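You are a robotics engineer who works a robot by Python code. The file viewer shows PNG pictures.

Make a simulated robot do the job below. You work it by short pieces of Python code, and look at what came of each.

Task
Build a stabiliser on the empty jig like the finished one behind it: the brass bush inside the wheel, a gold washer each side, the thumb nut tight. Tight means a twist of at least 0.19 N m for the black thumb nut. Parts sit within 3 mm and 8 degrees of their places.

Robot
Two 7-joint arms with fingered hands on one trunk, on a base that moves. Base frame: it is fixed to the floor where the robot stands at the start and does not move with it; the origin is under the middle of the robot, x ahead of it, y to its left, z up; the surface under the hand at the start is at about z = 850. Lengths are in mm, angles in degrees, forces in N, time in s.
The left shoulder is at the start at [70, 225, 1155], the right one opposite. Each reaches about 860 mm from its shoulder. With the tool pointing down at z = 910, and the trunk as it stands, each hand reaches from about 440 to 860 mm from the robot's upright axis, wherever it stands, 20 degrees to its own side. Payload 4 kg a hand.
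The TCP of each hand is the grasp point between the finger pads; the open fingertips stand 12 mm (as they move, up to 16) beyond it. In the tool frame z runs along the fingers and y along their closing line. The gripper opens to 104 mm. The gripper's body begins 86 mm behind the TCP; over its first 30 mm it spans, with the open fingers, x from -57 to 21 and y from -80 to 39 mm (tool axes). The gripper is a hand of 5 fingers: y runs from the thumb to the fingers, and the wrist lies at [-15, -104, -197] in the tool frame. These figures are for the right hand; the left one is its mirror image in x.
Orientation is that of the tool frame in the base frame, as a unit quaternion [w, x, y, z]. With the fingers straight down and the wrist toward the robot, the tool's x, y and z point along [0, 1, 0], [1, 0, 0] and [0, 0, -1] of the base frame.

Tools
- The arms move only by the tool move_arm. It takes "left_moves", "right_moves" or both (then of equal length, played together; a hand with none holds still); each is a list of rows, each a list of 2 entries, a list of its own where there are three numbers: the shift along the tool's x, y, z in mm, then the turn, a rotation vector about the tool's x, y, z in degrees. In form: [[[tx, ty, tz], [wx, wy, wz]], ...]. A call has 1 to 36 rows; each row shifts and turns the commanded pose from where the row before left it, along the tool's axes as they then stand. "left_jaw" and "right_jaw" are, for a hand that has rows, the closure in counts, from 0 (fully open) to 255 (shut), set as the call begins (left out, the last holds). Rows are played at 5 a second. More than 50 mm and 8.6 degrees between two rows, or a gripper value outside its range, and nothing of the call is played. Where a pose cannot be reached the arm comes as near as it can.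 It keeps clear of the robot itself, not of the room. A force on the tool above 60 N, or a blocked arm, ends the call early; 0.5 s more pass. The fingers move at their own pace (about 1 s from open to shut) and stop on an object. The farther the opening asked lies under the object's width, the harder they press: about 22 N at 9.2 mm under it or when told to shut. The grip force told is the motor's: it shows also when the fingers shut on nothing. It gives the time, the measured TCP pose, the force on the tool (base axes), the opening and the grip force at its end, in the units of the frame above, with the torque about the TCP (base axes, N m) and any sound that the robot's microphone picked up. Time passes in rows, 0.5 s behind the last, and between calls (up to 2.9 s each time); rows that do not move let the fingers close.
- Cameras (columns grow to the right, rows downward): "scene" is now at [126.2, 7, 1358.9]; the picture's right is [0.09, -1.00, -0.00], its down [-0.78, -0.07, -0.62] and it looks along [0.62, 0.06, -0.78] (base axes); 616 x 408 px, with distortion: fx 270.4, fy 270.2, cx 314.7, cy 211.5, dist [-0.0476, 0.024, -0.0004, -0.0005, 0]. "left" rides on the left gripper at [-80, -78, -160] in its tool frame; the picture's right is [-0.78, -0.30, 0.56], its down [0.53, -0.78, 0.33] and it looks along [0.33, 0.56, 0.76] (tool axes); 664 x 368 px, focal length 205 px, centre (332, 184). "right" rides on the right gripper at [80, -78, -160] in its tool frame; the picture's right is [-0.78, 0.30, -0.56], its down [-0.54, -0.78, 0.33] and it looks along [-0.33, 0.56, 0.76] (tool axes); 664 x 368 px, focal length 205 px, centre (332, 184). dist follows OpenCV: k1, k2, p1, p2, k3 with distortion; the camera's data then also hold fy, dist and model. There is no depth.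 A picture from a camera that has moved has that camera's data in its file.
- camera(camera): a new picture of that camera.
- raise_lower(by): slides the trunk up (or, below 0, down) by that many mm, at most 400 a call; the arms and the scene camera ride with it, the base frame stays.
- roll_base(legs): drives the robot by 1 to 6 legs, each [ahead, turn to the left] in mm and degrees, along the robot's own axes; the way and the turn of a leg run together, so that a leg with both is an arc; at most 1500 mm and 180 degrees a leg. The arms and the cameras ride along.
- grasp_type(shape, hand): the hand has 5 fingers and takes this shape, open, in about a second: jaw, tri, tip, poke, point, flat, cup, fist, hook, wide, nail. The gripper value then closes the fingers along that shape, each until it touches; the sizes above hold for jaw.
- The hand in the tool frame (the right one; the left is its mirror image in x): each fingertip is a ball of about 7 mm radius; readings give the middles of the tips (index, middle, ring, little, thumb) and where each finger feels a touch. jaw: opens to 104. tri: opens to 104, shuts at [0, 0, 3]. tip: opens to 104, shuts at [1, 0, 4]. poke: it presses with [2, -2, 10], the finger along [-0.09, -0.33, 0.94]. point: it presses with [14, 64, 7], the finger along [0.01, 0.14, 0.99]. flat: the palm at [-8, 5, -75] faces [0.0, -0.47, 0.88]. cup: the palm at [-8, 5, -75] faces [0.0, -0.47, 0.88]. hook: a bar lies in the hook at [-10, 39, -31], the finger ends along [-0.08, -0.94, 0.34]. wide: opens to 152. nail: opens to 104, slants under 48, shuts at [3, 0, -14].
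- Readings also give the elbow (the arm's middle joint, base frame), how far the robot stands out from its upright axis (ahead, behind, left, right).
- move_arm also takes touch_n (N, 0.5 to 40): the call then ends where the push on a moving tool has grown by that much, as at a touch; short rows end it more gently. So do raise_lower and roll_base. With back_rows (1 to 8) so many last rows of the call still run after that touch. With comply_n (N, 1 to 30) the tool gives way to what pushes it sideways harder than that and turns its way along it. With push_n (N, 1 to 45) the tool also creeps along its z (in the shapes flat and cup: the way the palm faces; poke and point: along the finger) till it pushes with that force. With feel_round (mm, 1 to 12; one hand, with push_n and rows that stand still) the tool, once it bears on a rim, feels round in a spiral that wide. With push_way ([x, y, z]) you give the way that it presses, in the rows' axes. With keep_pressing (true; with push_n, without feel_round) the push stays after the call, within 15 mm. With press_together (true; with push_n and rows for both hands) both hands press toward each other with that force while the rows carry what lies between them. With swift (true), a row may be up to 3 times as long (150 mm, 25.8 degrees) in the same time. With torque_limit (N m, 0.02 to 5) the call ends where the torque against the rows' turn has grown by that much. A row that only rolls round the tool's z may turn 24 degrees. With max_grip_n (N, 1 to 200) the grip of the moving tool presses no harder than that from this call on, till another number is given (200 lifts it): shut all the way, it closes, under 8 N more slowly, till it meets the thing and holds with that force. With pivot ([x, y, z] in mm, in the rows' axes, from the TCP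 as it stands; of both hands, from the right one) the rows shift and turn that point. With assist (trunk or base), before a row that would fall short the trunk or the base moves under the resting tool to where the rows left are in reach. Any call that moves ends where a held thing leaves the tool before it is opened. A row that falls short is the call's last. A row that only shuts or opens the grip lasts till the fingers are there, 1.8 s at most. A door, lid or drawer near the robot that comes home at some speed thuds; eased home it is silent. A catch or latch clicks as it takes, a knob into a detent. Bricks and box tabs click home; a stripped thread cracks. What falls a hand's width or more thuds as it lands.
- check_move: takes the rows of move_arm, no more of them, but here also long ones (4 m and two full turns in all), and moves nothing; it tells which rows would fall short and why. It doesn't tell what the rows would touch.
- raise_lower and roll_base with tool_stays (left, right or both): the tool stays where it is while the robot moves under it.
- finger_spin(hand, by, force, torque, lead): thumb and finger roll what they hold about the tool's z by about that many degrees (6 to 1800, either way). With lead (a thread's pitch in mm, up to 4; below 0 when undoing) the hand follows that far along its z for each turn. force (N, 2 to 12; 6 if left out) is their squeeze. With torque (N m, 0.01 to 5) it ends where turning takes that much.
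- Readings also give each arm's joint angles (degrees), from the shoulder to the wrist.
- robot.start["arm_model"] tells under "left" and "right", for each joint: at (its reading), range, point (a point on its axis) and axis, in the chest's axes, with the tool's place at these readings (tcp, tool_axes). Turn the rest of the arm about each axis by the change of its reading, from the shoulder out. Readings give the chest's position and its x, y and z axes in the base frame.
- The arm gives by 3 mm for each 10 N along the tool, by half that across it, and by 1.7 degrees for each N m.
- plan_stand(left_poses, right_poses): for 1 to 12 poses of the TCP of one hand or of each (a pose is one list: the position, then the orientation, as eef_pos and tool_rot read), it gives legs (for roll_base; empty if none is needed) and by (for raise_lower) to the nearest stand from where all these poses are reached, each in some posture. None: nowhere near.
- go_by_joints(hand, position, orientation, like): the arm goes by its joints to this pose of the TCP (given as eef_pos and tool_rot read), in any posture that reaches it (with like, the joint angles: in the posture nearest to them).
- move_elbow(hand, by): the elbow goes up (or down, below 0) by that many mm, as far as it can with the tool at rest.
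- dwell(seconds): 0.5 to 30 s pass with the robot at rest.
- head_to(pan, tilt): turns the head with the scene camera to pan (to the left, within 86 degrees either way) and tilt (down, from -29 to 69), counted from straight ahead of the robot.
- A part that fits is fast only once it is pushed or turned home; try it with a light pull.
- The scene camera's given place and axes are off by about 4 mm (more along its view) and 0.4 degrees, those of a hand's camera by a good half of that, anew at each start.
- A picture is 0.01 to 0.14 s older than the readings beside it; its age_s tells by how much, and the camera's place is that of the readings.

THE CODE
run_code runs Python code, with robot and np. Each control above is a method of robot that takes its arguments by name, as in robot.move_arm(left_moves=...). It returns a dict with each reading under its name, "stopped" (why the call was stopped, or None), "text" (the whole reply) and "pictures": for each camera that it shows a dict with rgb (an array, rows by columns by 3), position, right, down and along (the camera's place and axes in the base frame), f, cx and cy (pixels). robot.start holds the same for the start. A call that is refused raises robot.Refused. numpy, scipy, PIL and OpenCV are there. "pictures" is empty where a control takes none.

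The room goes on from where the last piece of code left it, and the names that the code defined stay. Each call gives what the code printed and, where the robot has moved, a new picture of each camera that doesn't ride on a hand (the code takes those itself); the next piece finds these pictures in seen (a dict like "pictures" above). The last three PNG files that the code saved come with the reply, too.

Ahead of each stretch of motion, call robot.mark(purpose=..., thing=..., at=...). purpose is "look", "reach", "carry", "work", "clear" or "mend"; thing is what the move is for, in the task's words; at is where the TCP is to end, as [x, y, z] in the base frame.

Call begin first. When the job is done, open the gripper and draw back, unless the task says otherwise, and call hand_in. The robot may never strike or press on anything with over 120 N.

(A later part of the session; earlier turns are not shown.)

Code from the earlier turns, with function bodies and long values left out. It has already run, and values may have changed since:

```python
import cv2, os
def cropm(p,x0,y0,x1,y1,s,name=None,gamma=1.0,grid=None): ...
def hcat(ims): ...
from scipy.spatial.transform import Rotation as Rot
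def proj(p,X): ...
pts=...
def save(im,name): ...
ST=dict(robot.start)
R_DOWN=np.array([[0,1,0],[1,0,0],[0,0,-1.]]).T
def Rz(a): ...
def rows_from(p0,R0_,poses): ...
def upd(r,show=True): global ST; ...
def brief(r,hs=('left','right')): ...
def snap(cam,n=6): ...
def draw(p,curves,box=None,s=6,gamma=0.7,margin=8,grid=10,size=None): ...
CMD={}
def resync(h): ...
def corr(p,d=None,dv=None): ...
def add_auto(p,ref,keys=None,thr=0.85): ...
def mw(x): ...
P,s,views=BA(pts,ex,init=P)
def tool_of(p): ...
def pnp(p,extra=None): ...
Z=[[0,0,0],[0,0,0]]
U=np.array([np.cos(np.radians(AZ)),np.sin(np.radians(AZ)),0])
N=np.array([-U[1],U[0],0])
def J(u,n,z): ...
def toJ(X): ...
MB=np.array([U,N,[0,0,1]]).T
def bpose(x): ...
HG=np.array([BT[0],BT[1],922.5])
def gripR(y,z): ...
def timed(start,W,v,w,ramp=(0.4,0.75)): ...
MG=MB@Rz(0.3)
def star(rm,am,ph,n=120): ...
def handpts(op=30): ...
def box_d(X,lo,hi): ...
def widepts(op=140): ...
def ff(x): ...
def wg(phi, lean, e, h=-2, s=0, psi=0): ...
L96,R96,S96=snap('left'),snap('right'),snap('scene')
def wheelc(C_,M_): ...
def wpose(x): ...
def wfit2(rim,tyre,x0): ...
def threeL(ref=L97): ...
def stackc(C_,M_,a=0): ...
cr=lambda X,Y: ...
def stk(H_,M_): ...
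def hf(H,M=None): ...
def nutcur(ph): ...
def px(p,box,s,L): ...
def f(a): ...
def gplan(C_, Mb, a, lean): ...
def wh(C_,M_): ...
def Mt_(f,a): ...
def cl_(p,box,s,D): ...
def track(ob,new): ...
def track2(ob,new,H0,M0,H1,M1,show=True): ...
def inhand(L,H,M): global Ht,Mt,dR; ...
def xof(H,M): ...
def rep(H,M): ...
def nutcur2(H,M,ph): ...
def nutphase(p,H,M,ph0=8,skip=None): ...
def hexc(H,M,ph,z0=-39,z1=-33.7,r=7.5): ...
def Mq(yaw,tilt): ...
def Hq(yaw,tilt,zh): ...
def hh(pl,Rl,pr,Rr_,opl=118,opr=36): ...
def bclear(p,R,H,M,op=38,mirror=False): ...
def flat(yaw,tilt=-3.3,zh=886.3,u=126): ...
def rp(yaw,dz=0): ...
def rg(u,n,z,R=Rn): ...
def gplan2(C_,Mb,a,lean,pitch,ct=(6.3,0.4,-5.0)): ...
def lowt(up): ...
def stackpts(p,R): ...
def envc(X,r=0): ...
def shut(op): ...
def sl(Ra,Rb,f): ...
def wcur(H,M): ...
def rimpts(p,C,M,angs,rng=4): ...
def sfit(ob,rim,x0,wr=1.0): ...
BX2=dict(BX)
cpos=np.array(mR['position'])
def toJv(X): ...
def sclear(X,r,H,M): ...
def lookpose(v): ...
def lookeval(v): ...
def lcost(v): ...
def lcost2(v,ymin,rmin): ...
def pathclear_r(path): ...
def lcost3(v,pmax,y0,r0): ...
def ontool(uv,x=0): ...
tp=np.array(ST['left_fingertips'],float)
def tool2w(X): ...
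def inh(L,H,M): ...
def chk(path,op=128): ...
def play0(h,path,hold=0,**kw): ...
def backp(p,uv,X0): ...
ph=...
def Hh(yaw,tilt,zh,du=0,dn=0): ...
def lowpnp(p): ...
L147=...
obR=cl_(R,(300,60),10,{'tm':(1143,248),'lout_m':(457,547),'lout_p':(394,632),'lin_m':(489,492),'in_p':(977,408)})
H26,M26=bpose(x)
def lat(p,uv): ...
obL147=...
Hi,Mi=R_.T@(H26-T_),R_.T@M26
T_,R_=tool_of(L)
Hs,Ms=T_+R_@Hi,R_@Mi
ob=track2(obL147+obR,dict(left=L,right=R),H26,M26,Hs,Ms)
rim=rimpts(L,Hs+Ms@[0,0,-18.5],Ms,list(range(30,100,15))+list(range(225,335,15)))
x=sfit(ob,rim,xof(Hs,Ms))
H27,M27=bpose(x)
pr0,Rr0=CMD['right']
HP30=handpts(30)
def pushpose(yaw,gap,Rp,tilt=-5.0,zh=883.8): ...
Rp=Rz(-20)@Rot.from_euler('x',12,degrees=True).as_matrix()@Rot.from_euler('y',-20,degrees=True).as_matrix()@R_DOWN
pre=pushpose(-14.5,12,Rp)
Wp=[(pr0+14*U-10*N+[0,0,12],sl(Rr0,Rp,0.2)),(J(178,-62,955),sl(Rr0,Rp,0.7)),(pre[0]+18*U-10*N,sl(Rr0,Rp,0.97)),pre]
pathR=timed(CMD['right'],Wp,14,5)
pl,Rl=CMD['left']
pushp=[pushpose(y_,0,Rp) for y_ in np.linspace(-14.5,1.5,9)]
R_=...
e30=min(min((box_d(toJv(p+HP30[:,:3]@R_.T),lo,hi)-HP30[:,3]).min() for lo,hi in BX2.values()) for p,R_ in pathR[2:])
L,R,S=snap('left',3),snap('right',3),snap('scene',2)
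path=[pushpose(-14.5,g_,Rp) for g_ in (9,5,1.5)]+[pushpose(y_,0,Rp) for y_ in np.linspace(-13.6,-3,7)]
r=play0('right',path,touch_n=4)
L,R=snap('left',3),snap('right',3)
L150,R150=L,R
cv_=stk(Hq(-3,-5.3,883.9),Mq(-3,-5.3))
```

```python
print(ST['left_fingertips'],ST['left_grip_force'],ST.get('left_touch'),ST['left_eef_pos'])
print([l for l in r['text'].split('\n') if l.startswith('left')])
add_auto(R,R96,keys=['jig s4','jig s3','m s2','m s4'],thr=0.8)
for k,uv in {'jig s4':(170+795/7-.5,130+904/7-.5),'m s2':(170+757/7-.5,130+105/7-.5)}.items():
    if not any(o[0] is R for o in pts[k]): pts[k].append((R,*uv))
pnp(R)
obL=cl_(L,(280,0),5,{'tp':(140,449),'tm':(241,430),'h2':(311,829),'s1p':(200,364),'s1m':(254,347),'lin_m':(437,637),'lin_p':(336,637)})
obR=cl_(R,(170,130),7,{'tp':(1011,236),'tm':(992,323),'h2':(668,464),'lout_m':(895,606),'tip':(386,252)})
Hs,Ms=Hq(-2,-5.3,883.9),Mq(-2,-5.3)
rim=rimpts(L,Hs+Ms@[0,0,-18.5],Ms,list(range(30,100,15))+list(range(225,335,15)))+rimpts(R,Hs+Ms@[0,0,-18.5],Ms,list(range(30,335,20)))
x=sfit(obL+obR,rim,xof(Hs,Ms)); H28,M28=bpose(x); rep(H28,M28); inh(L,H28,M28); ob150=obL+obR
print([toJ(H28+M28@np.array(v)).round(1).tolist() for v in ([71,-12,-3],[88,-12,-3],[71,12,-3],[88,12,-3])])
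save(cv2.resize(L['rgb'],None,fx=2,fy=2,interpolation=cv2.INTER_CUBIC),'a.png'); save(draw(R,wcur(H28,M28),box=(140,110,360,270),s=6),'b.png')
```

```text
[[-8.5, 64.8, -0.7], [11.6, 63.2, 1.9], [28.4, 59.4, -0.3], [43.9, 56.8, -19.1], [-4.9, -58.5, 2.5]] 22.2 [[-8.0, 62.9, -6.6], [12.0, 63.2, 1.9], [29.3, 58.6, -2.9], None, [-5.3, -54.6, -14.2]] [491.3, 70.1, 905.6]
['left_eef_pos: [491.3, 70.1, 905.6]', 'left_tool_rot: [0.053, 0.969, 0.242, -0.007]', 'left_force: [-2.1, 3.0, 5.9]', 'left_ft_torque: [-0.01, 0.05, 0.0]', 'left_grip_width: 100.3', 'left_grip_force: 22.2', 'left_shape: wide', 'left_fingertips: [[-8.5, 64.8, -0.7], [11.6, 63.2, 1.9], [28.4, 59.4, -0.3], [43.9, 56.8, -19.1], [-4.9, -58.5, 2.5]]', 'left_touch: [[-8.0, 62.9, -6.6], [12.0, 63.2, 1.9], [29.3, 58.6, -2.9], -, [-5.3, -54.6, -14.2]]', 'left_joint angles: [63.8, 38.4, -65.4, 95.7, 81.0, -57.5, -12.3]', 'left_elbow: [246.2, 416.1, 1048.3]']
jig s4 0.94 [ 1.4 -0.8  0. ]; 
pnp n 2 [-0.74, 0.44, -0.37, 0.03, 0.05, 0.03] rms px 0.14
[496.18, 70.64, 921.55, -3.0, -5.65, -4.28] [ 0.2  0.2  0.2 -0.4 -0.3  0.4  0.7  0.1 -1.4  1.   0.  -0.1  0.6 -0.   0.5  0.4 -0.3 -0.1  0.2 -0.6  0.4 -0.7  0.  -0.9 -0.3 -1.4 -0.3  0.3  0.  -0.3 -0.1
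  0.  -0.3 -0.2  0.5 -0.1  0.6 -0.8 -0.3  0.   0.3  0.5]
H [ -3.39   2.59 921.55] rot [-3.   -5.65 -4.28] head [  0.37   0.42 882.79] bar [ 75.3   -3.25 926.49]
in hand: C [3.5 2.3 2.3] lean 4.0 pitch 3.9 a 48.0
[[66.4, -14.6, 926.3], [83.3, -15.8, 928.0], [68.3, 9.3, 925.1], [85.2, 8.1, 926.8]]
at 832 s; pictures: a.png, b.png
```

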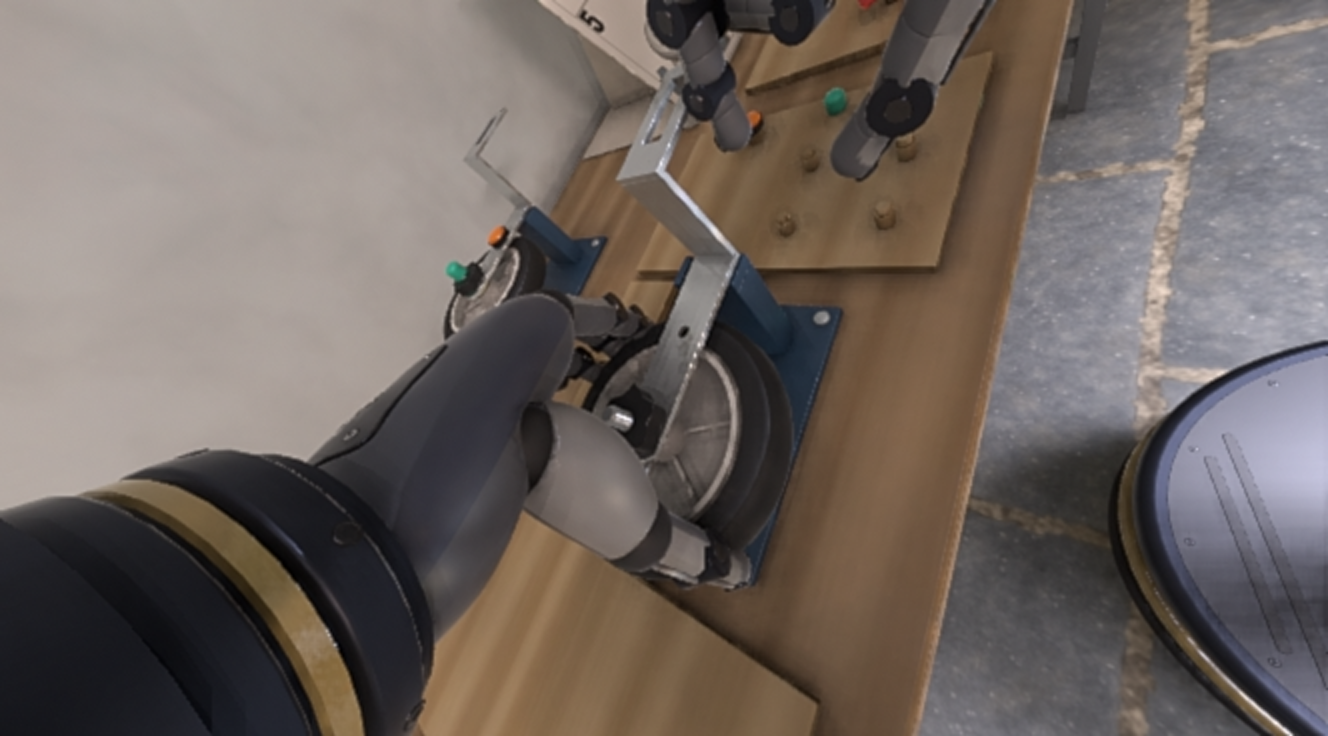

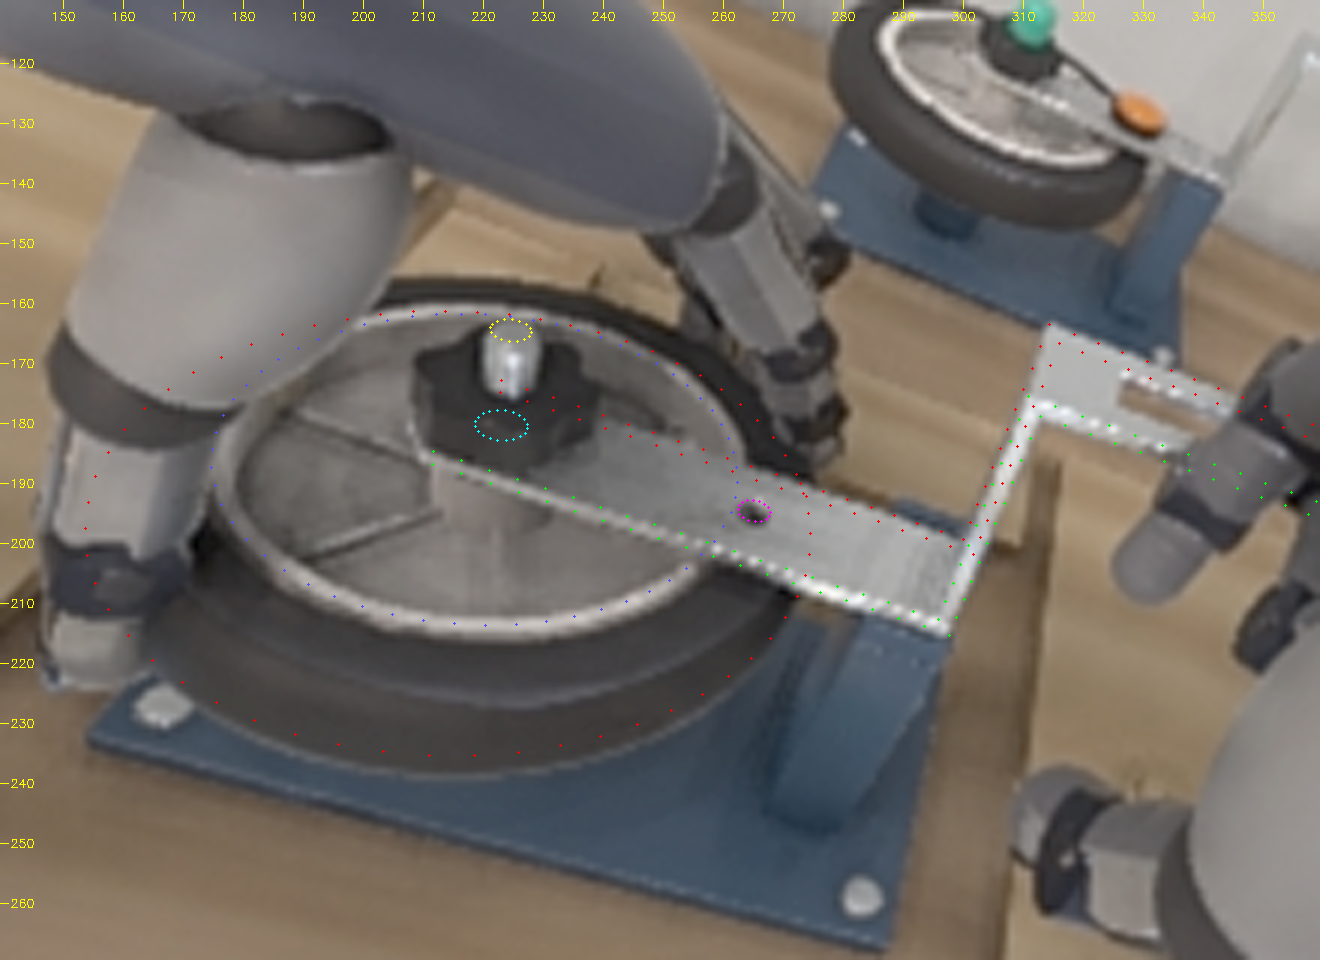

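```python
p0,R0=CMD['right']
path=[(p0+N*d_+U*d_*0.03,R0) for d_ in (1.5,3.2,4.8,6.2)]
r=play0('right',path,touch_n=3); print(ST['left_force'],ST['left_ft_torque'],ST['left_grip_width'],ST['left_fingertips'])
L,R=snap('left',2),snap('right',2); L151,R151=L,R
add_auto(L,L147,keys=['jig s4','m s4'],thr=0.8); pnp(L)
add_auto(R,R150,keys=['jig s4','m s2'],thr=0.8); pnp(R)
save(cropm(L,280,0,420,250,5,None,0.7,10),'a.png'); save(cropm(R,140,110,360,270,6,None,0.7,10),'b.png')
```

```text
stopped: None
t: 834.1 | right joints allow a turn about the tool's z of: [260.0, -120.0]
right pos [423.2 -20.6 970.5] rot [  7.96 -22.08 -21.5 ] F [0.3, 1.0, -0.2] T [0.01, 0.01, 0.01] w 31.6 gf 0.0 tip
   tips [[-0.1, 21.4, 3.9], [-9.0, -3.9, -46.6], [-24.7, -7.1, -55.0], [-35.6, -8.6, -61.7], [0.0, -22.7, 2.3]] q [108.4, 12.1, -115.8, 124.3, -134.5, 97.2, -37.0]
[-3.0, 0.4, 5.5] [0.03, -0.01, 0.02] 99.0 [[-7.9, 64.0, 0.6], [11.6, 63.2, 1.9], [28.4, 59.4, -0.3], [43.9, 56.8, -19.1], [-5.7, -59.2, 1.2]]
jig s4 0.99 [ 0.2 -3.4  0. ]; m s4 0.99 [ 1.4 -4.   0. ]; 
pnp n 2 [0.04, 2.37, -0.67, 0.06, 0.01, 0.01] rms px 0.1
jig s4 0.98 [1.4 0.2 0. ]; m s2 0.94 [ 3.4 -1.2  0. ]; 
pnp n 2 [-0.65, -0.17, -0.38, -0.0, 0.09, 0.02] rms px 0.23
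at 834 s; pictures: scene, a.png, b.png
```

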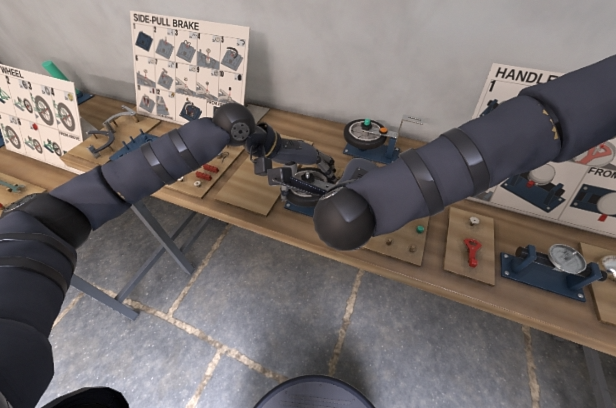

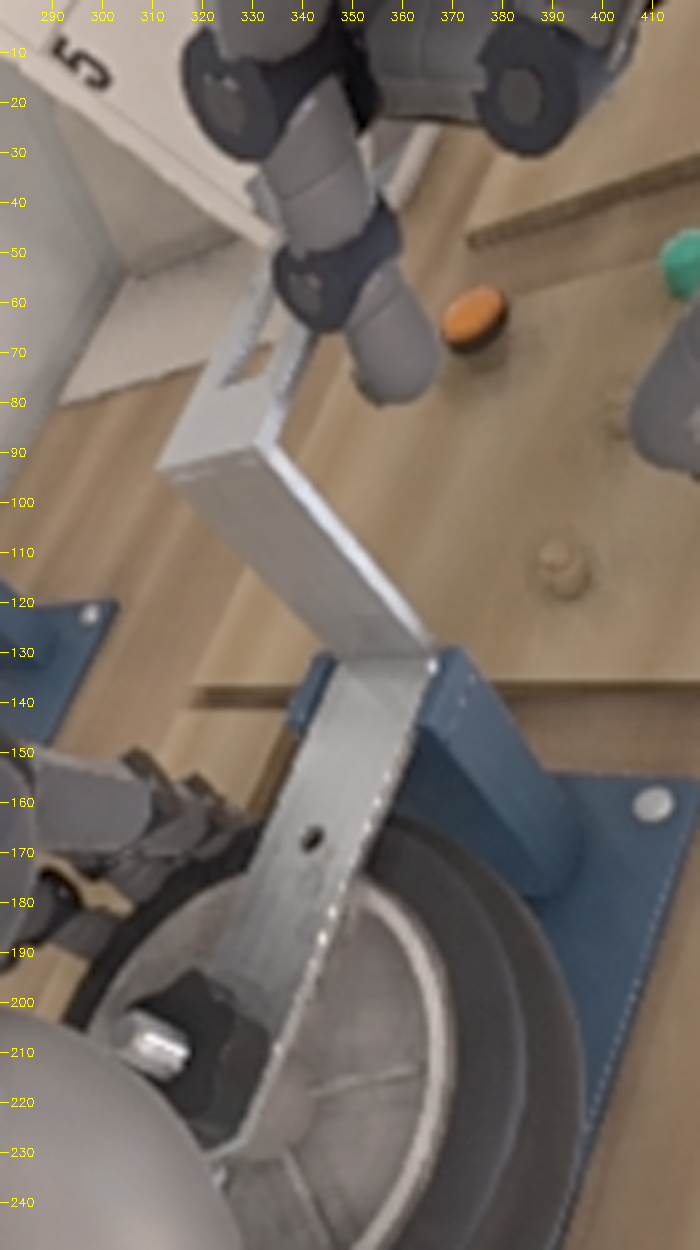

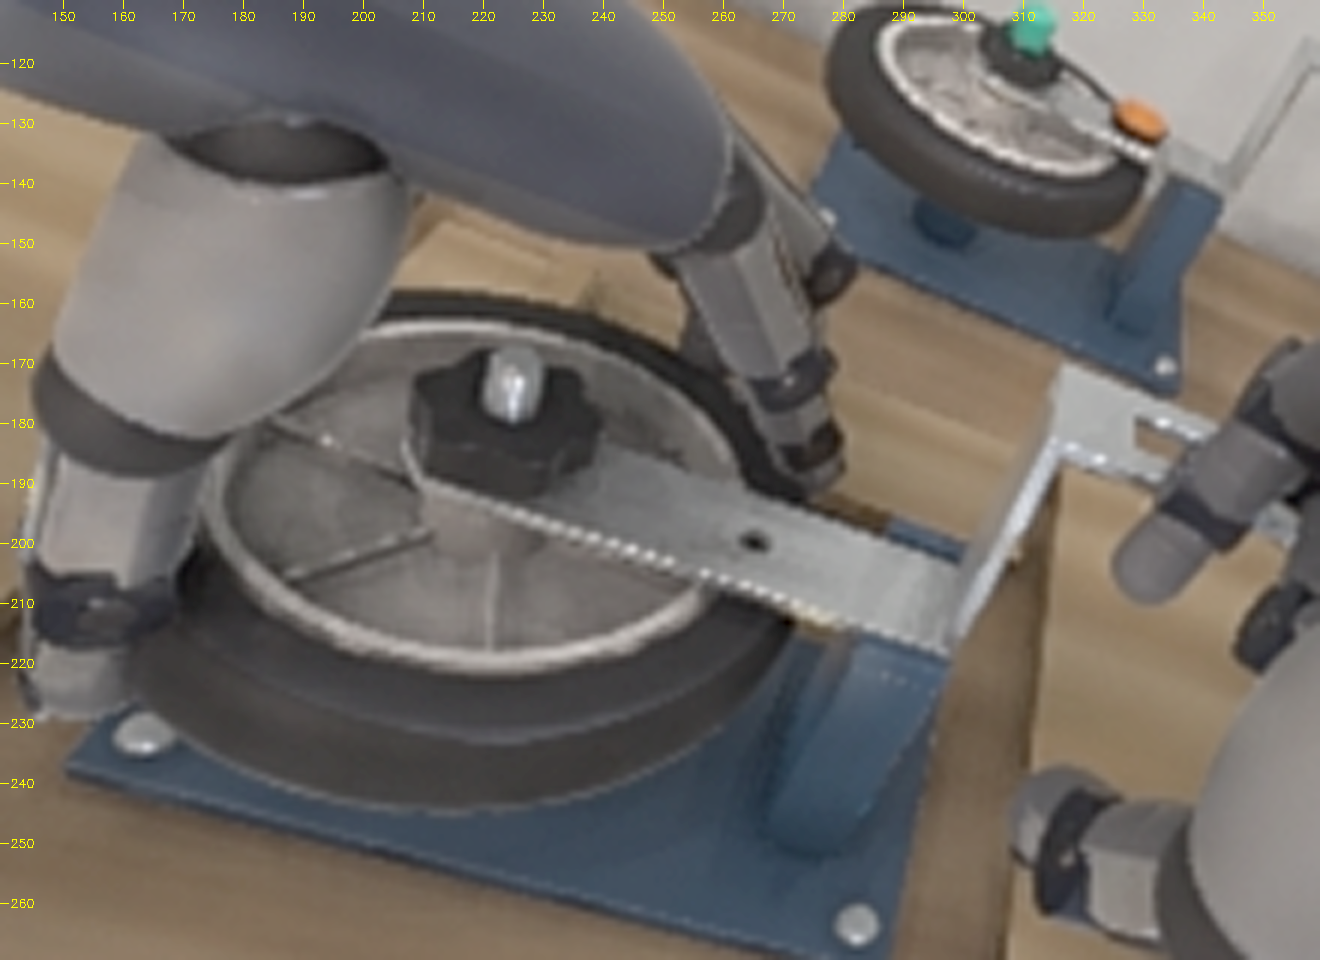

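```python
obL=cl_(L,(280,0),5,{'tp':(156,467),'tm':(257,445),'h2':(313,839),'s1p':(220,387),'s1m':(266,375),'lin_p':(337,661)})
obR=cl_(R,(140,110),6,{'tp':(1063,363),'tm':(1052,437),'h2':(755,541),'tip':(515,362),'s1p':(1135,415),'s1m':(1135,443)})
Hs,Ms=Hq(0,-2,883.9),Mq(0,-2)
for it in range(2):
    rim=rimpts(L,Hs+Ms@[0,0,-18.5],Ms,list(range(30,100,15))+list(range(225,335,15)))+rimpts(R,Hs+Ms@[0,0,-18.5],Ms,list(range(30,335,20)))
    x=sfit(obL+obR,rim,xof(Hs,Ms)); Hs,Ms=bpose(x)
H29,M29=Hs,Ms; rep(H29,M29); inh(L,H29,M29); ob151=obL+obR
print([toJ(H29+M29@np.array(v)).round(1).tolist() for v in ([71,-12,-3],[88,-12,-3],[71,12,-3],[88,12,-3])])
print(ST['left_eef_pos'],CMD['left'][0],tool_of(L)[0])
```

```text
[495.7, 69.21, 922.01, -3.28, -2.42, -2.26] [ 0.3  0.3 -0.1 -0.4 -0.1  0.1 -0.2  0.6 -1.   0.3  0.9 -0.7  0.4  0.  -0.1  0.4  0.2  0.2  0.1 -1.2  0.  -0.3 -0.5  0.5 -0.3 -1.2  0.4 -0.5 -0.4  0.2 -0.3
  0.1  0.1  0.  -1.   0.  -0.1  0.1]
[496.34, 68.82, 921.68, -3.72, -2.51, -2.86] [ 0.4  0.3 -0.3 -0.2 -0.  -0.  -0.1  0.7 -1.   0.4  1.2 -0.8  0.5  0.1 -0.1  0.2  0.3  0.2  0.6 -1.4  0.1 -0.2 -0.5  0.5 -0.3 -1.5  0.5 -0.3 -0.3 -0.2 -0.2
 -0.1 -0.2 -0.4 -0.2 -0.1 -0.6 -0.1 -0.   0.2 -0.6 -0.2  0.2  0.5  0.3  0.3]
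H [ -1.68   3.26 921.68] rot [-3.72 -2.51 -2.86] head [ -0.04   0.69 882.8 ] bar [ 77.27  -0.77 922.28]
in hand: C [4.8 2.5 4.4] lean 2.4 pitch 6.8 a 46.7
[[68.7, -12.3, 922.7], [85.6, -13.2, 923.5], [69.9, 11.6, 921.2], [86.9, 10.8, 921.9]]
[490.2, 68.1, 906.6] [493.1   68.95 902.86] [489.44  68.85 907.5 ]
at 834 s; pictures: none, as the robot has not moved
```

```python
def tripts(op=50):
    S_=handpts(op).copy(); o=op/2
    S_=np.vstack([S_,[(-10,7+o,3,7.5),(-11,14+o,-14,10),(-11,22+o*.8,-34,11),(-11,28+o*.5,-55,11)]]); S_[[0,1],0]=6; S_[:,0]*=-1; return S_
def Rnut(al): 
    y=U*np.cos(np.radians(al))+N*np.sin(np.radians(al)); return gripR(y,[0,0,-1.])
LS=[]
for al in (66,80,100,115,132):
    for op,dz in ((50,0),(104,35)):
        A=tripts(op); LS.append(np.c_[J(0,0,932+dz)+A[:,:3]@Rnut(al).T,A[:,3]])
A=widepts(150); pl,Rl=CMD['left']; LS.append(np.c_[pl+A[:,:3]@Rl.T,A[:,3]]); LS=np.vstack(LS)
HP6=handpts(6); res=[]
for yaw in (-20,-5,10,25,40):
  for lean in (10,20,30,40):
    for pit in (0,10,20):
        R_=Rz(-16)@Rot.from_euler('x',lean,degrees=True).as_matrix()@Rot.from_euler('y',-pit,degrees=True).as_matrix()@Rz(yaw+16)@R_DOWN
        p=J(96,0.5,977.5)+[0,0,7.8]-R_@[0,0,3.2]; X=p+HP6[:,:3]@R_.T
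        h_=(np.linalg.norm(X[:,None]-LS[None,:,:3],axis=2)-HP6[:,3][:,None]-LS[:,3][None]).min()
        s_=sclear(X[[2,3,4,7,8,9]+list(range(10,28))],HP6[[2,3,4,7,8,9]+list(range(10,28)),3],HG,MG)
        res.append((round(h_),round(s_),round(np.degrees(Rot.from_matrix(R_@Rp.T).magnitude())),yaw,lean,pit))
print(sorted([r_ for r_ in res if r_[0]>=22 and r_[1]>5],key=lambda a:a[2])[:25]); print(max(res))
```

```text
[]
(15, 17, 37, -5, 40, 0)
at 834 s; pictures: none, as the robot has not moved
```

```python
def Rhold(yaw,lean,pit): return Rz(-16)@Rot.from_euler('x',lean,degrees=True).as_matrix()@Rot.from_euler('y',-pit,degrees=True).as_matrix()@Rz(yaw+16)@R_DOWN
for yaw,lean,pit in ((-16,30,0),(-16,40,0),(-16,50,0),(0,40,0),(20,40,0),(-16,40,-15),(-35,40,-10),(30,35,-10)):
    R_=Rhold(yaw,lean,pit); p=J(96,0.5,977.5)+[0,0,7.8]-R_@[0,0,3.2]; X=p+HP6[:,:3]@R_.T; o=[]
    for al,op,dz in ((66,50,0),(90,50,0),(110,50,0),(130,50,0),(90,104,35),(120,104,35)):
        A=tripts(op); Y=J(0,0,932+dz)+A[:,:3]@Rnut(al).T; D=np.linalg.norm(X[:,None]-Y[None],axis=2)-HP6[:,3][:,None]-A[:,3][None]; i,j=np.unravel_index(D.argmin(),D.shape); o.append((round(D.min()),int(i),int(j)))
    idx=[2,3,4,7,8,9]+list(range(10,28))
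    print(yaw,lean,pit,o,'stack',round(sclear(X[idx],HP6[idx,3],HG,MG)),'cam',toJ(p+R_@cpos).round(0),'wrist',toJ(p+R_@[-15,-104,-197]).round(0))
```

```text
-16 30 0 [(56, 26, 26), (23, 9, 26), (-1, 9, 26), (-6, 26, 25), (1, 26, 26), (0, 26, 25)] stack 23 cam [ 109.  -77. 1167.] wrist [ 209. -103. 1151.]
-16 40 0 [(59, 0, 3), (38, 9, 26), (15, 9, 26), (15, 21, 26), (21, 26, 26), (20, 26, 26)] stack 16 cam [ 140.  -77. 1162.] wrist [ 236. -103. 1129.]
-16 50 0 [(59, 0, 3), (53, 9, 26), (31, 9, 26), (33, 21, 26), (45, 26, 26), (35, 26, 26)] stack 8 cam [ 170.  -77. 1152.] wrist [ 259. -103. 1102.]
0 40 0 [(57, 0, 3), (49, 26, 26), (29, 9, 26), (15, 4, 26), (35, 26, 26), (39, 21, 26)] stack 17 cam [ 159.  -96. 1147.] wrist [ 258.  -95. 1111.]
20 40 0 [(56, 0, 3), (66, 0, 4), (38, 4, 26), (6, 4, 26), (63, 26, 26), (44, 4, 26)] stack 19 cam [ 187. -109. 1123.] wrist [ 281.  -75. 1092.]
-16 40 -15 [(57, 0, 3), (51, 8, 26), (20, 9, 26), (11, 9, 26), (47, 26, 26), (14, 26, 26)] stack 14 cam [ 150.  -32. 1174.] wrist [ 249.  -48. 1144.]
-35 40 -10 [(60, 0, 3), (35, 9, 26), (2, 9, 26), (-3, 9, 26), (45, 26, 26), (9, 26, 26)] stack 15 cam [ 128.  -18. 1180.] wrist [ 219.  -66. 1163.]
30 35 -10 [(52, 1, 4), (63, 1, 4), (43, 4, 26), (8, 4, 26), (69, 2, 4), (43, 21, 26)] stack 20 cam [ 200.  -81. 1133.] wrist [ 285.  -25. 1107.]
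at 834 s; pictures: none, as the robot has not moved
```

```python
Rh=Rhold(15,38,0); itip=np.array([0,21.4,3.9])
hold=(J(96,0.5,977.5)+[0,0,7.8]-Rh@itip,Rh); hov=(hold[0]+[0,0,16],Rh)
X=hold[0]+HP30[:,:3]@Rh.T; o=[]
for al,op,dz in ((66,50,0),(90,50,0),(110,50,0),(120,50,0),(90,104,35),(110,104,35)):
    A=tripts(op); Y=J(0,0,932+dz)+A[:,:3]@Rnut(al).T; D=np.linalg.norm(X[:,None]-Y[None],axis=2)-HP30[:,3][:,None]-A[:,3][None]; i,j=np.unravel_index(D.argmin(),D.shape); o.append((round(D.min()),int(i),int(j)))
print(o,[round(sclear(X[i:i+1],HP30[i:i+1,3],HG,MG)) for i in range(19)],'finger dir',(MB.T@Rh@[0,-.37,.93]).round(2))
p0,R0=CMD['right']
Wp=[(p0-9*N+[0,0,8],R0),(p0-8*N+6*U+[0,0,38],sl(R0,Rh,0.35)),(hov[0]-5*N+[0,0,4],sl(R0,Rh,0.9)),hov]
pathR=timed(CMD['right'],Wp,10,5)
print(len(pathR),[round(min(sclear(p+HP30[:,:3]@R_.T,HP30[:,3],H29,M29),sclear(p+HP30[:,:3]@R_.T,HP30[:,3],HG,MG))) for p,R_ in pathR],min(hh(pl,Rl,p,R_,150,30) for p,R_ in pathR))
print(robot.check_move(right_moves=rows_from(*CMD['right'],pathR+[hold]))['text'][:200])
```

```text
[(62, 1, 4), (67, 4, 26), (32, 4, 26), (17, 4, 26), (66, 26, 26), (54, 4, 26)] [2, 15, 33, 51, 66, 19, 21, 33, 46, 65, 28, 19, 35, 30, 17, 31, 37, 25, 36] finger dir [-0.42 -0.32 -0.85]
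12 [4, 10, 13, 19, 26, 25, 22, 20, 19, 18, 16, 14] 46.7
every row is in reach
right fingertips at the last pose, as now bent (base frame): [[466.0, -24.0, 985.0], [437.0, -65.0, 1013.0], [437.0, -83.0, 1009.0], [438.0, -96.0, 1009.0], [424.0, -32.0, 971.0]
at 834 s; pictures: scene
```

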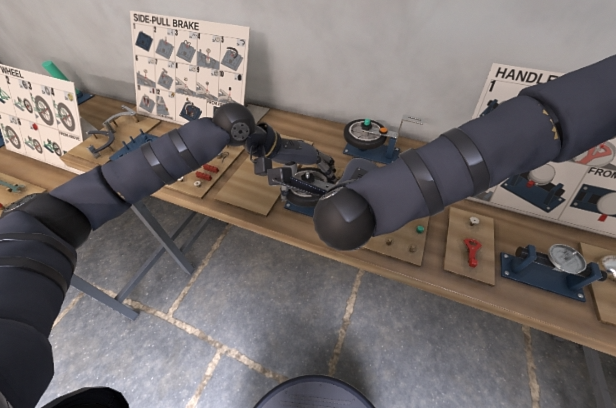

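```python
robot.mark(purpose="reach",thing="bracket (to hold it down)",at=[float(x) for x in hov[0]])
r=play0('right',pathR); print(ST['left_force'],ST['left_grip_width'])
assert not r['stopped']
pl,Rl=CMD['left']
path=[(pl+np.array([-1.2,0,3.0]),Rl),(pl+np.array([-1.5,0,5.0]),Rl)]
robot.mark(purpose="clear",thing="tyre",at=[float(x) for x in path[-1][0]])
r=play0('left',path,hold=2,left_jaw=8)
L,R=snap('left',3),snap('right',3); L152,R152=L,R
add_auto(L,L147,keys=['jig s4','m s4'],thr=0.8); pnp(L)
save(draw(L,wcur(HG,MG),box=(280,0,420,330),s=4),'a.png'); save(cv2.resize(R['rgb'],None,fx=2,fy=2,interpolation=cv2.INTER_CUBIC),'b.png')
```

```text
stopped: None
t: 837.0 | right joints allow a turn about the tool's z of: [360.0, -130.0]
right pos [444.5 -31.9 998.5] rot [ 34.35 -15.31  14.48] F [0.8, -0.4, 0.9] T [-0.01, -0.04, -0.01] w 31.6 gf 0.0 tip
   tips [[-0.1, 21.4, 3.9], [-9.0, -3.9, -46.6], [-24.7, -7.1, -55.0], [-35.6, -8.6, -61.7], [0.0, -22.7, 2.3]] q [104.8, 47.9, -115.8, 126.7, -159.9, 36.2, -60.7]
[-3.2, -0.8, 6.8] 99.1
stopped: None
t: 838.2 | left joints allow a turn about the tool's z of: [150.0, -180.0]
left pos [490.6  68.2 908.7] rot [ -5.11  -4.08 -61.78] F [0.5, -0.8, -0.6] T [-0.02, -0.01, -0.01] w 148.3 gf 0.1 wide
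   tips [[-6.8, 83.0, -13.8], [11.2, 83.6, -12.3], [28.0, 77.7, -13.7], [44.6, 76.7, -36.0], [-0.2, -82.2, -12.7]] q [64.3, 38.6, -65.2, 96.3, 81.1, -58.1, -11.6]
    left_mean force: [-0.29, -0.59, 0.43]
jig s4 0.99 [-0.2 -0.8  0. ]; m s4 0.98 [-0.6  0.2  0. ]; 
pnp n 2 [0.13, 0.48, -0.04, 0.01, -0.03, -0.01] rms px 0.14
at 838 s; pictures: scene, a.png, b.png
```

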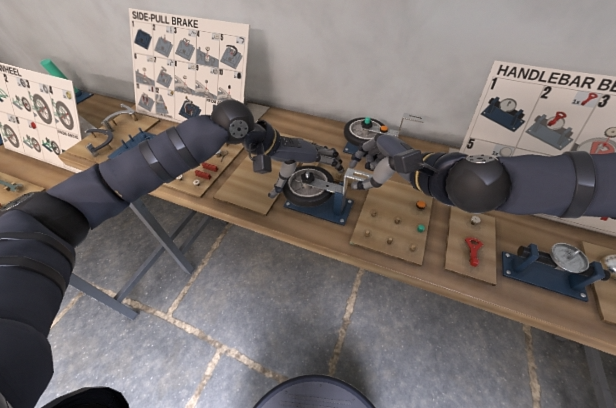

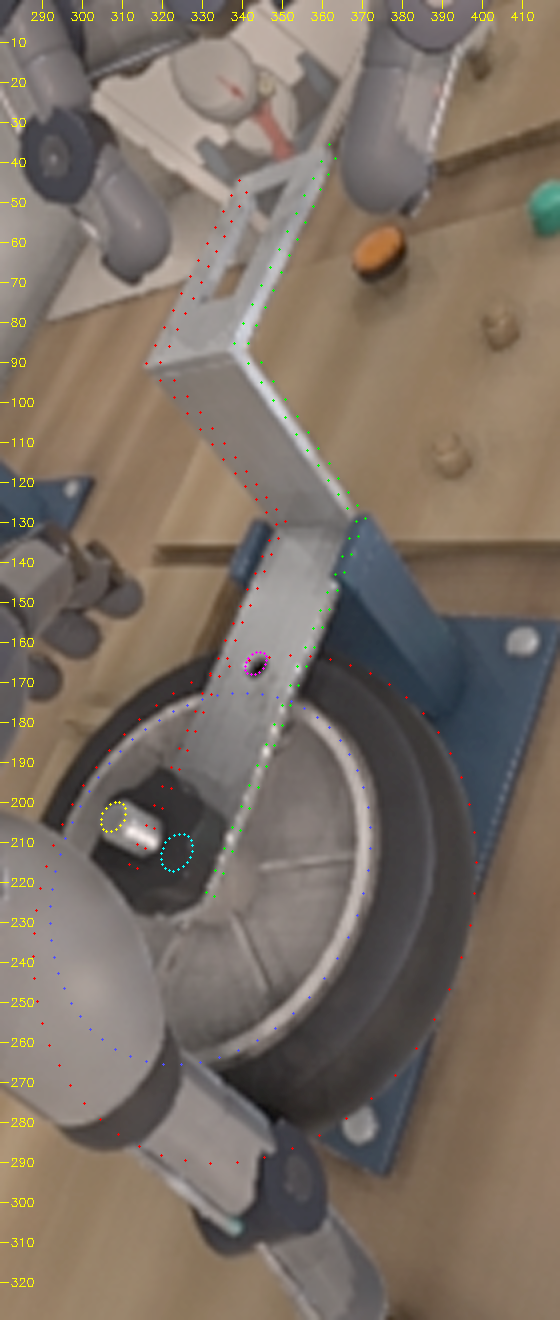

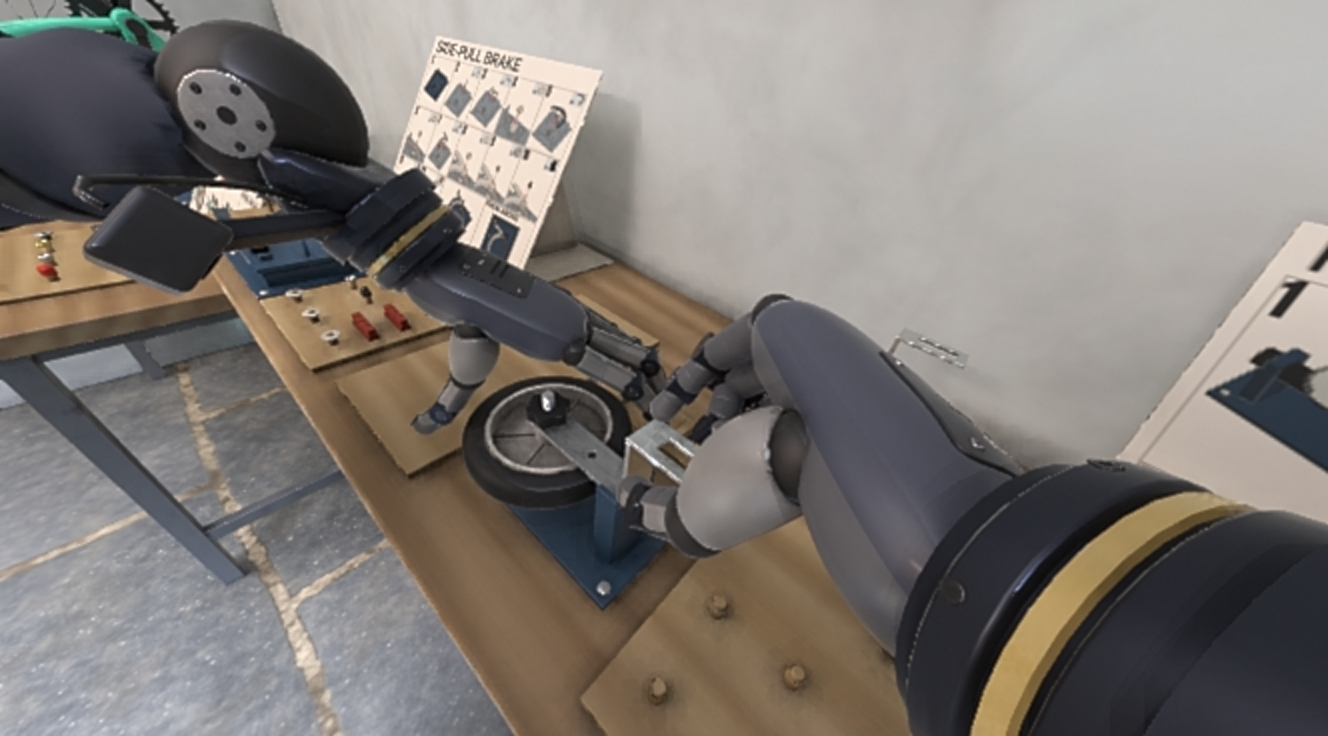

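```python
q=corr(R); ims=[]
for k in ('jig s4','peg1','peg2'):
    uv=proj(q,P[k])[0]; x0,y0=int(uv[0])-9,max(0,int(uv[1])-9); print(k,uv,(x0,y0))
    im=draw(R,[P[k][None]],box=(x0,y0,x0+18,y0+18),s=10,grid=None); ims.append(im)
save(hcat(ims+[draw(R,wcur(HG,MG),box=(225,180,360,265),s=7)]),'a.png')
T_,R_=tool_of(R); tp=np.array(ST['right_fingertips'],float); tipw=T_+tp@R_.T; print(toJ(tipw[0]),toJ(tipw[4]))
def ballc(p,c,r=7):
    v=c-np.array(corr(p)['position']); v/=np.linalg.norm(v); a=np.cross(v,[0,0,1.]); a/=np.linalg.norm(a); b=np.cross(v,a); t=np.linspace(0,6.28,24); return c+r*(np.cos(t)[:,None]*a+np.sin(t)[:,None]*b)
save(draw(L,[ballc(L,tipw[0]),ballc(L,tipw[4])]+stk(HG,MG)[:2],box=(280,10,400,100),s=10),'b.png')
ph=nutphase(L,HG,MG,16)
save(draw(L,[HG+(star(14.2,1.2,ph[2],90)+[ph[0],ph[1],10.5])@MG.T],size=600,gamma=0.45,margin=6),'c.png')
```

```text
jig s4 [301.3  293.82] (292, 284)
peg1 [366.69 386.58] (357, 377)
Traceback (most recent call last):
  File "code305", line 4, in <module>
    im=draw(R,[P[k][None]],box=(x0,y0,x0+18,y0+18),s=10,grid=None); ims.append(im)
  File "code12", line 20, in draw
    im=cropm(p,x0,y0,x1,y1,s,None,gamma,grid)
  File "code3", line 10, in cropm
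    im=cv2.resize(im,None,fx=s,fy=s,interpolation=cv2.INTER_CUBIC)
cv2.error: OpenCV(4.12.0) /io/opencv/modules/imgproc/src/resize.cpp:4208: error: (-215:Assertion failed) !ssize.empty() in function 'resize'
at 838 s; pictures: none, as the robot has not moved
```

```python
q=corr(R); ims=[]
for k in ('jig s4',):
    uv=proj(q,P[k])[0]; x0,y0=int(uv[0])-9,max(0,int(uv[1])-9); print(k,uv,(x0,y0))
    im=draw(R,[P[k][None]],box=(x0,y0,x0+18,y0+18),s=10,grid=None); ims.append(im)
save(hcat(ims+[draw(R,wcur(HG,MG),box=(225,180,360,265),s=7)]),'a.png')
T_,R_=tool_of(R); tp=np.array(ST['right_fingertips'],float); tipw=T_+tp@R_.T; print(toJ(tipw[0]),toJ(tipw[4]))
def ballc(p,c,r=7):
    v=c-np.array(corr(p)['position']); v/=np.linalg.norm(v); a=np.cross(v,[0,0,1.]); a/=np.linalg.norm(a); b=np.cross(v,a); t=np.linspace(0,6.28,24); return c+r*(np.cos(t)[:,None]*a+np.sin(t)[:,None]*b)
save(draw(L,[ballc(L,tipw[0]),ballc(L,tipw[4])]+stk(HG,MG)[:2],box=(280,10,400,100),s=10),'b.png')
ph=nutphase(L,HG,MG,16)
save(draw(L,[HG+(star(14.2,1.2,ph[2],90)+[ph[0],ph[1],10.5])@MG.T],size=600,gamma=0.45,margin=6),'c.png')
```

```text
jig s4 [301.3  293.82] (292, 284)
[  96.51    1.04 1000.5 ] [115.42 -36.78 987.86]
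[ 0.15  0.23  6.72 14.27] rms 0.268 1627
at 838 s; pictures: a.png, b.png, c.png
```

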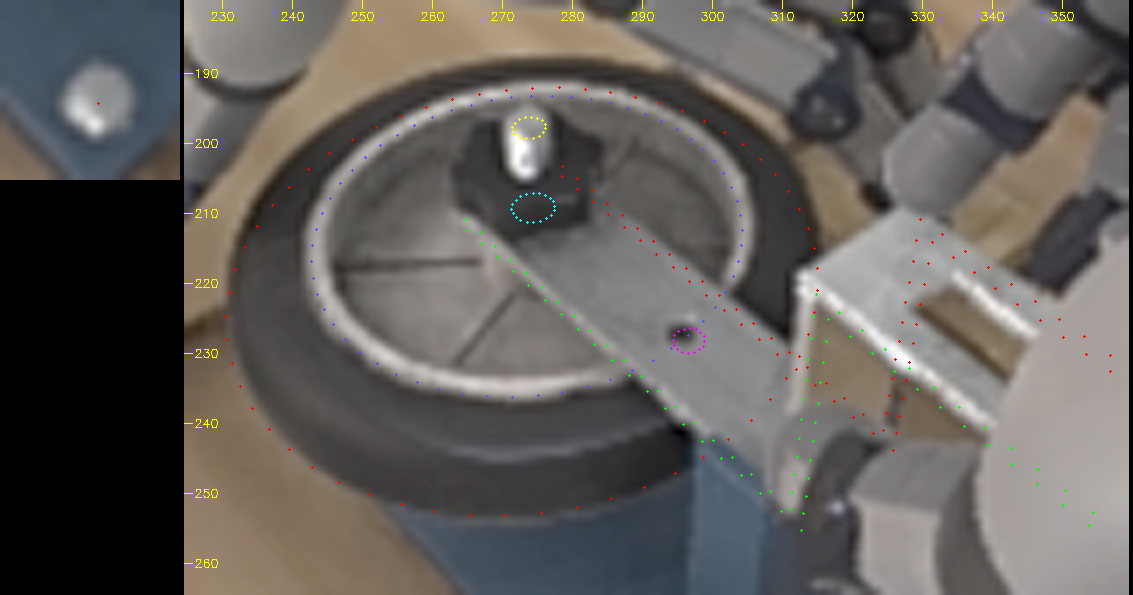

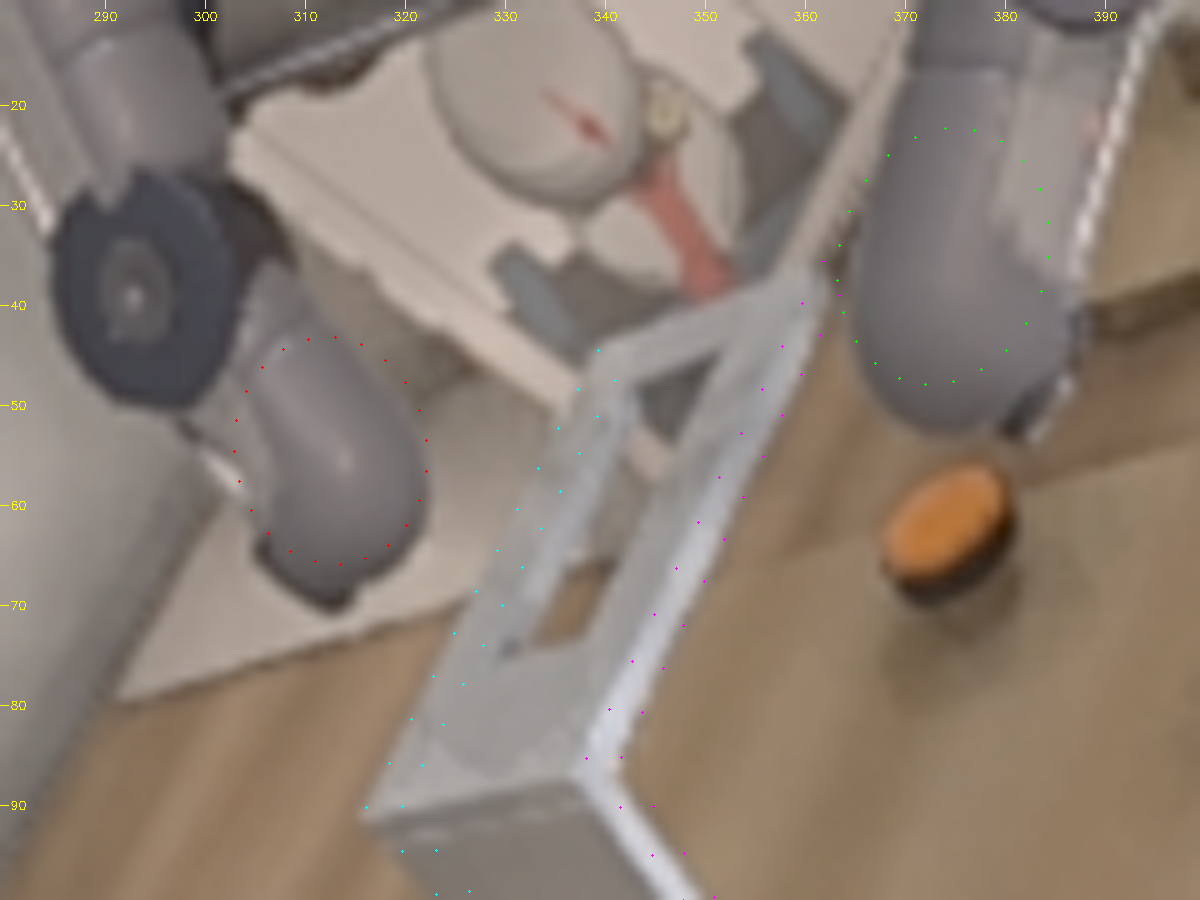

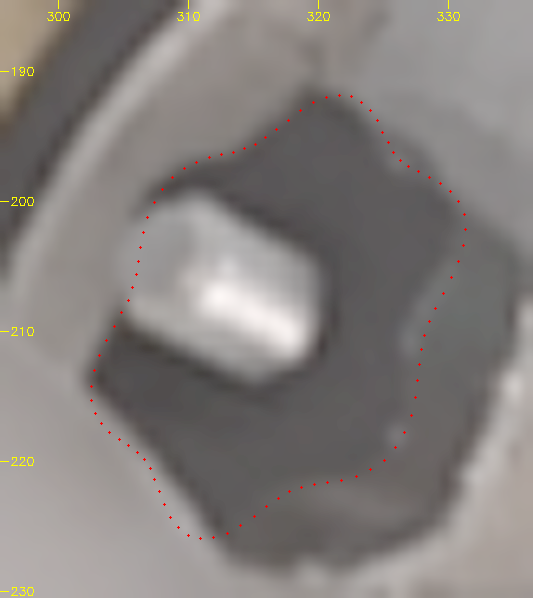

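```python
p0,R0=CMD['right']; tgt=p0+0.8*U-0.5*N-[0,0,14]
robot.mark(purpose="work",thing="bracket (hold it down on the post)",at=[float(x) for x in tgt-[0,0,2]])
pw=(R0.T@np.array([0,0,-1.])).tolist()
r=play0('right',[(p0+(tgt-p0)*f,R0) for f in (0.2,0.55,0.85,1.0)],touch_n=3)
r=upd(robot.move_arm(right_moves=[Z]*4,push_n=8,push_way=pw,keep_pressing=True)); resync('right'); print(r['stopped']); brief(r,['right'])
L,R=snap('left',3),snap('right',3); L153,R153=L,R
add_auto(L,L147,keys=['jig s4','m s4'],thr=0.8); pnp(L)
save(draw(L,wcur(HG,MG),box=(280,10,420,250),s=5),'a.png'); save(draw(R,wcur(HG,MG),box=(215,160,380,280),s=7),'b.png')
```

```text
stopped: None
t: 839.5 | right joints allow a turn about the tool's z of: [360.0, -130.0]
right pos [444.8 -32.8 985.5] rot [ 34.32 -15.47  14.39] F [0.2, 0.5, 1.6] T [-0.07, 0.04, 0.01] w 32.5 gf 0.0 tip
   tips [[0.1, 22.5, 4.2], [-7.5, -2.7, -46.4], [-24.7, -7.1, -55.0], [-36.9, -7.6, -62.1], [0.0, -22.7, 2.3]] q [93.7, 49.7, -107.5, 126.1, -161.3, 38.2, -66.9]
    right_touch: [[-5.5, 23.2, 11.7], -, -, -, -]
None
t: 840.7 | right joints allow a turn about the tool's z of: [360.0, -130.0]
right pos [444.1 -33.1 982.4] rot [ 34.43 -15.89  14.73] F [-3.0, -6.8, 12.3] T [0.38, -0.68, -0.33] w 33.1 gf 0.0 tip
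   tips [[0.1, 22.5, 4.2], [-7.5, -2.7, -46.4], [-24.7, -7.1, -55.0], [-36.9, -7.6, -62.1], [0.0, -22.7, 2.3]] q [93.1, 49.9, -107.2, 126.0, -162.2, 37.9, -66.7]
    right_mean force: [-0.27, -2.46, 6.13]
    right_still pressing with: 8
    right_touch: [[-5.0, 23.7, 11.2], -, -, -, -]
jig s4 0.99 [ 0.2 -1.6  0. ]; m s4 0.98 [-0.2 -1.6  0. ]; 
pnp n 2 [-0.09, 1.15, -0.17, 0.03, -0.01, 0.02] rms px 0.12
at 845 s; pictures: scene, a.png, b.png
```

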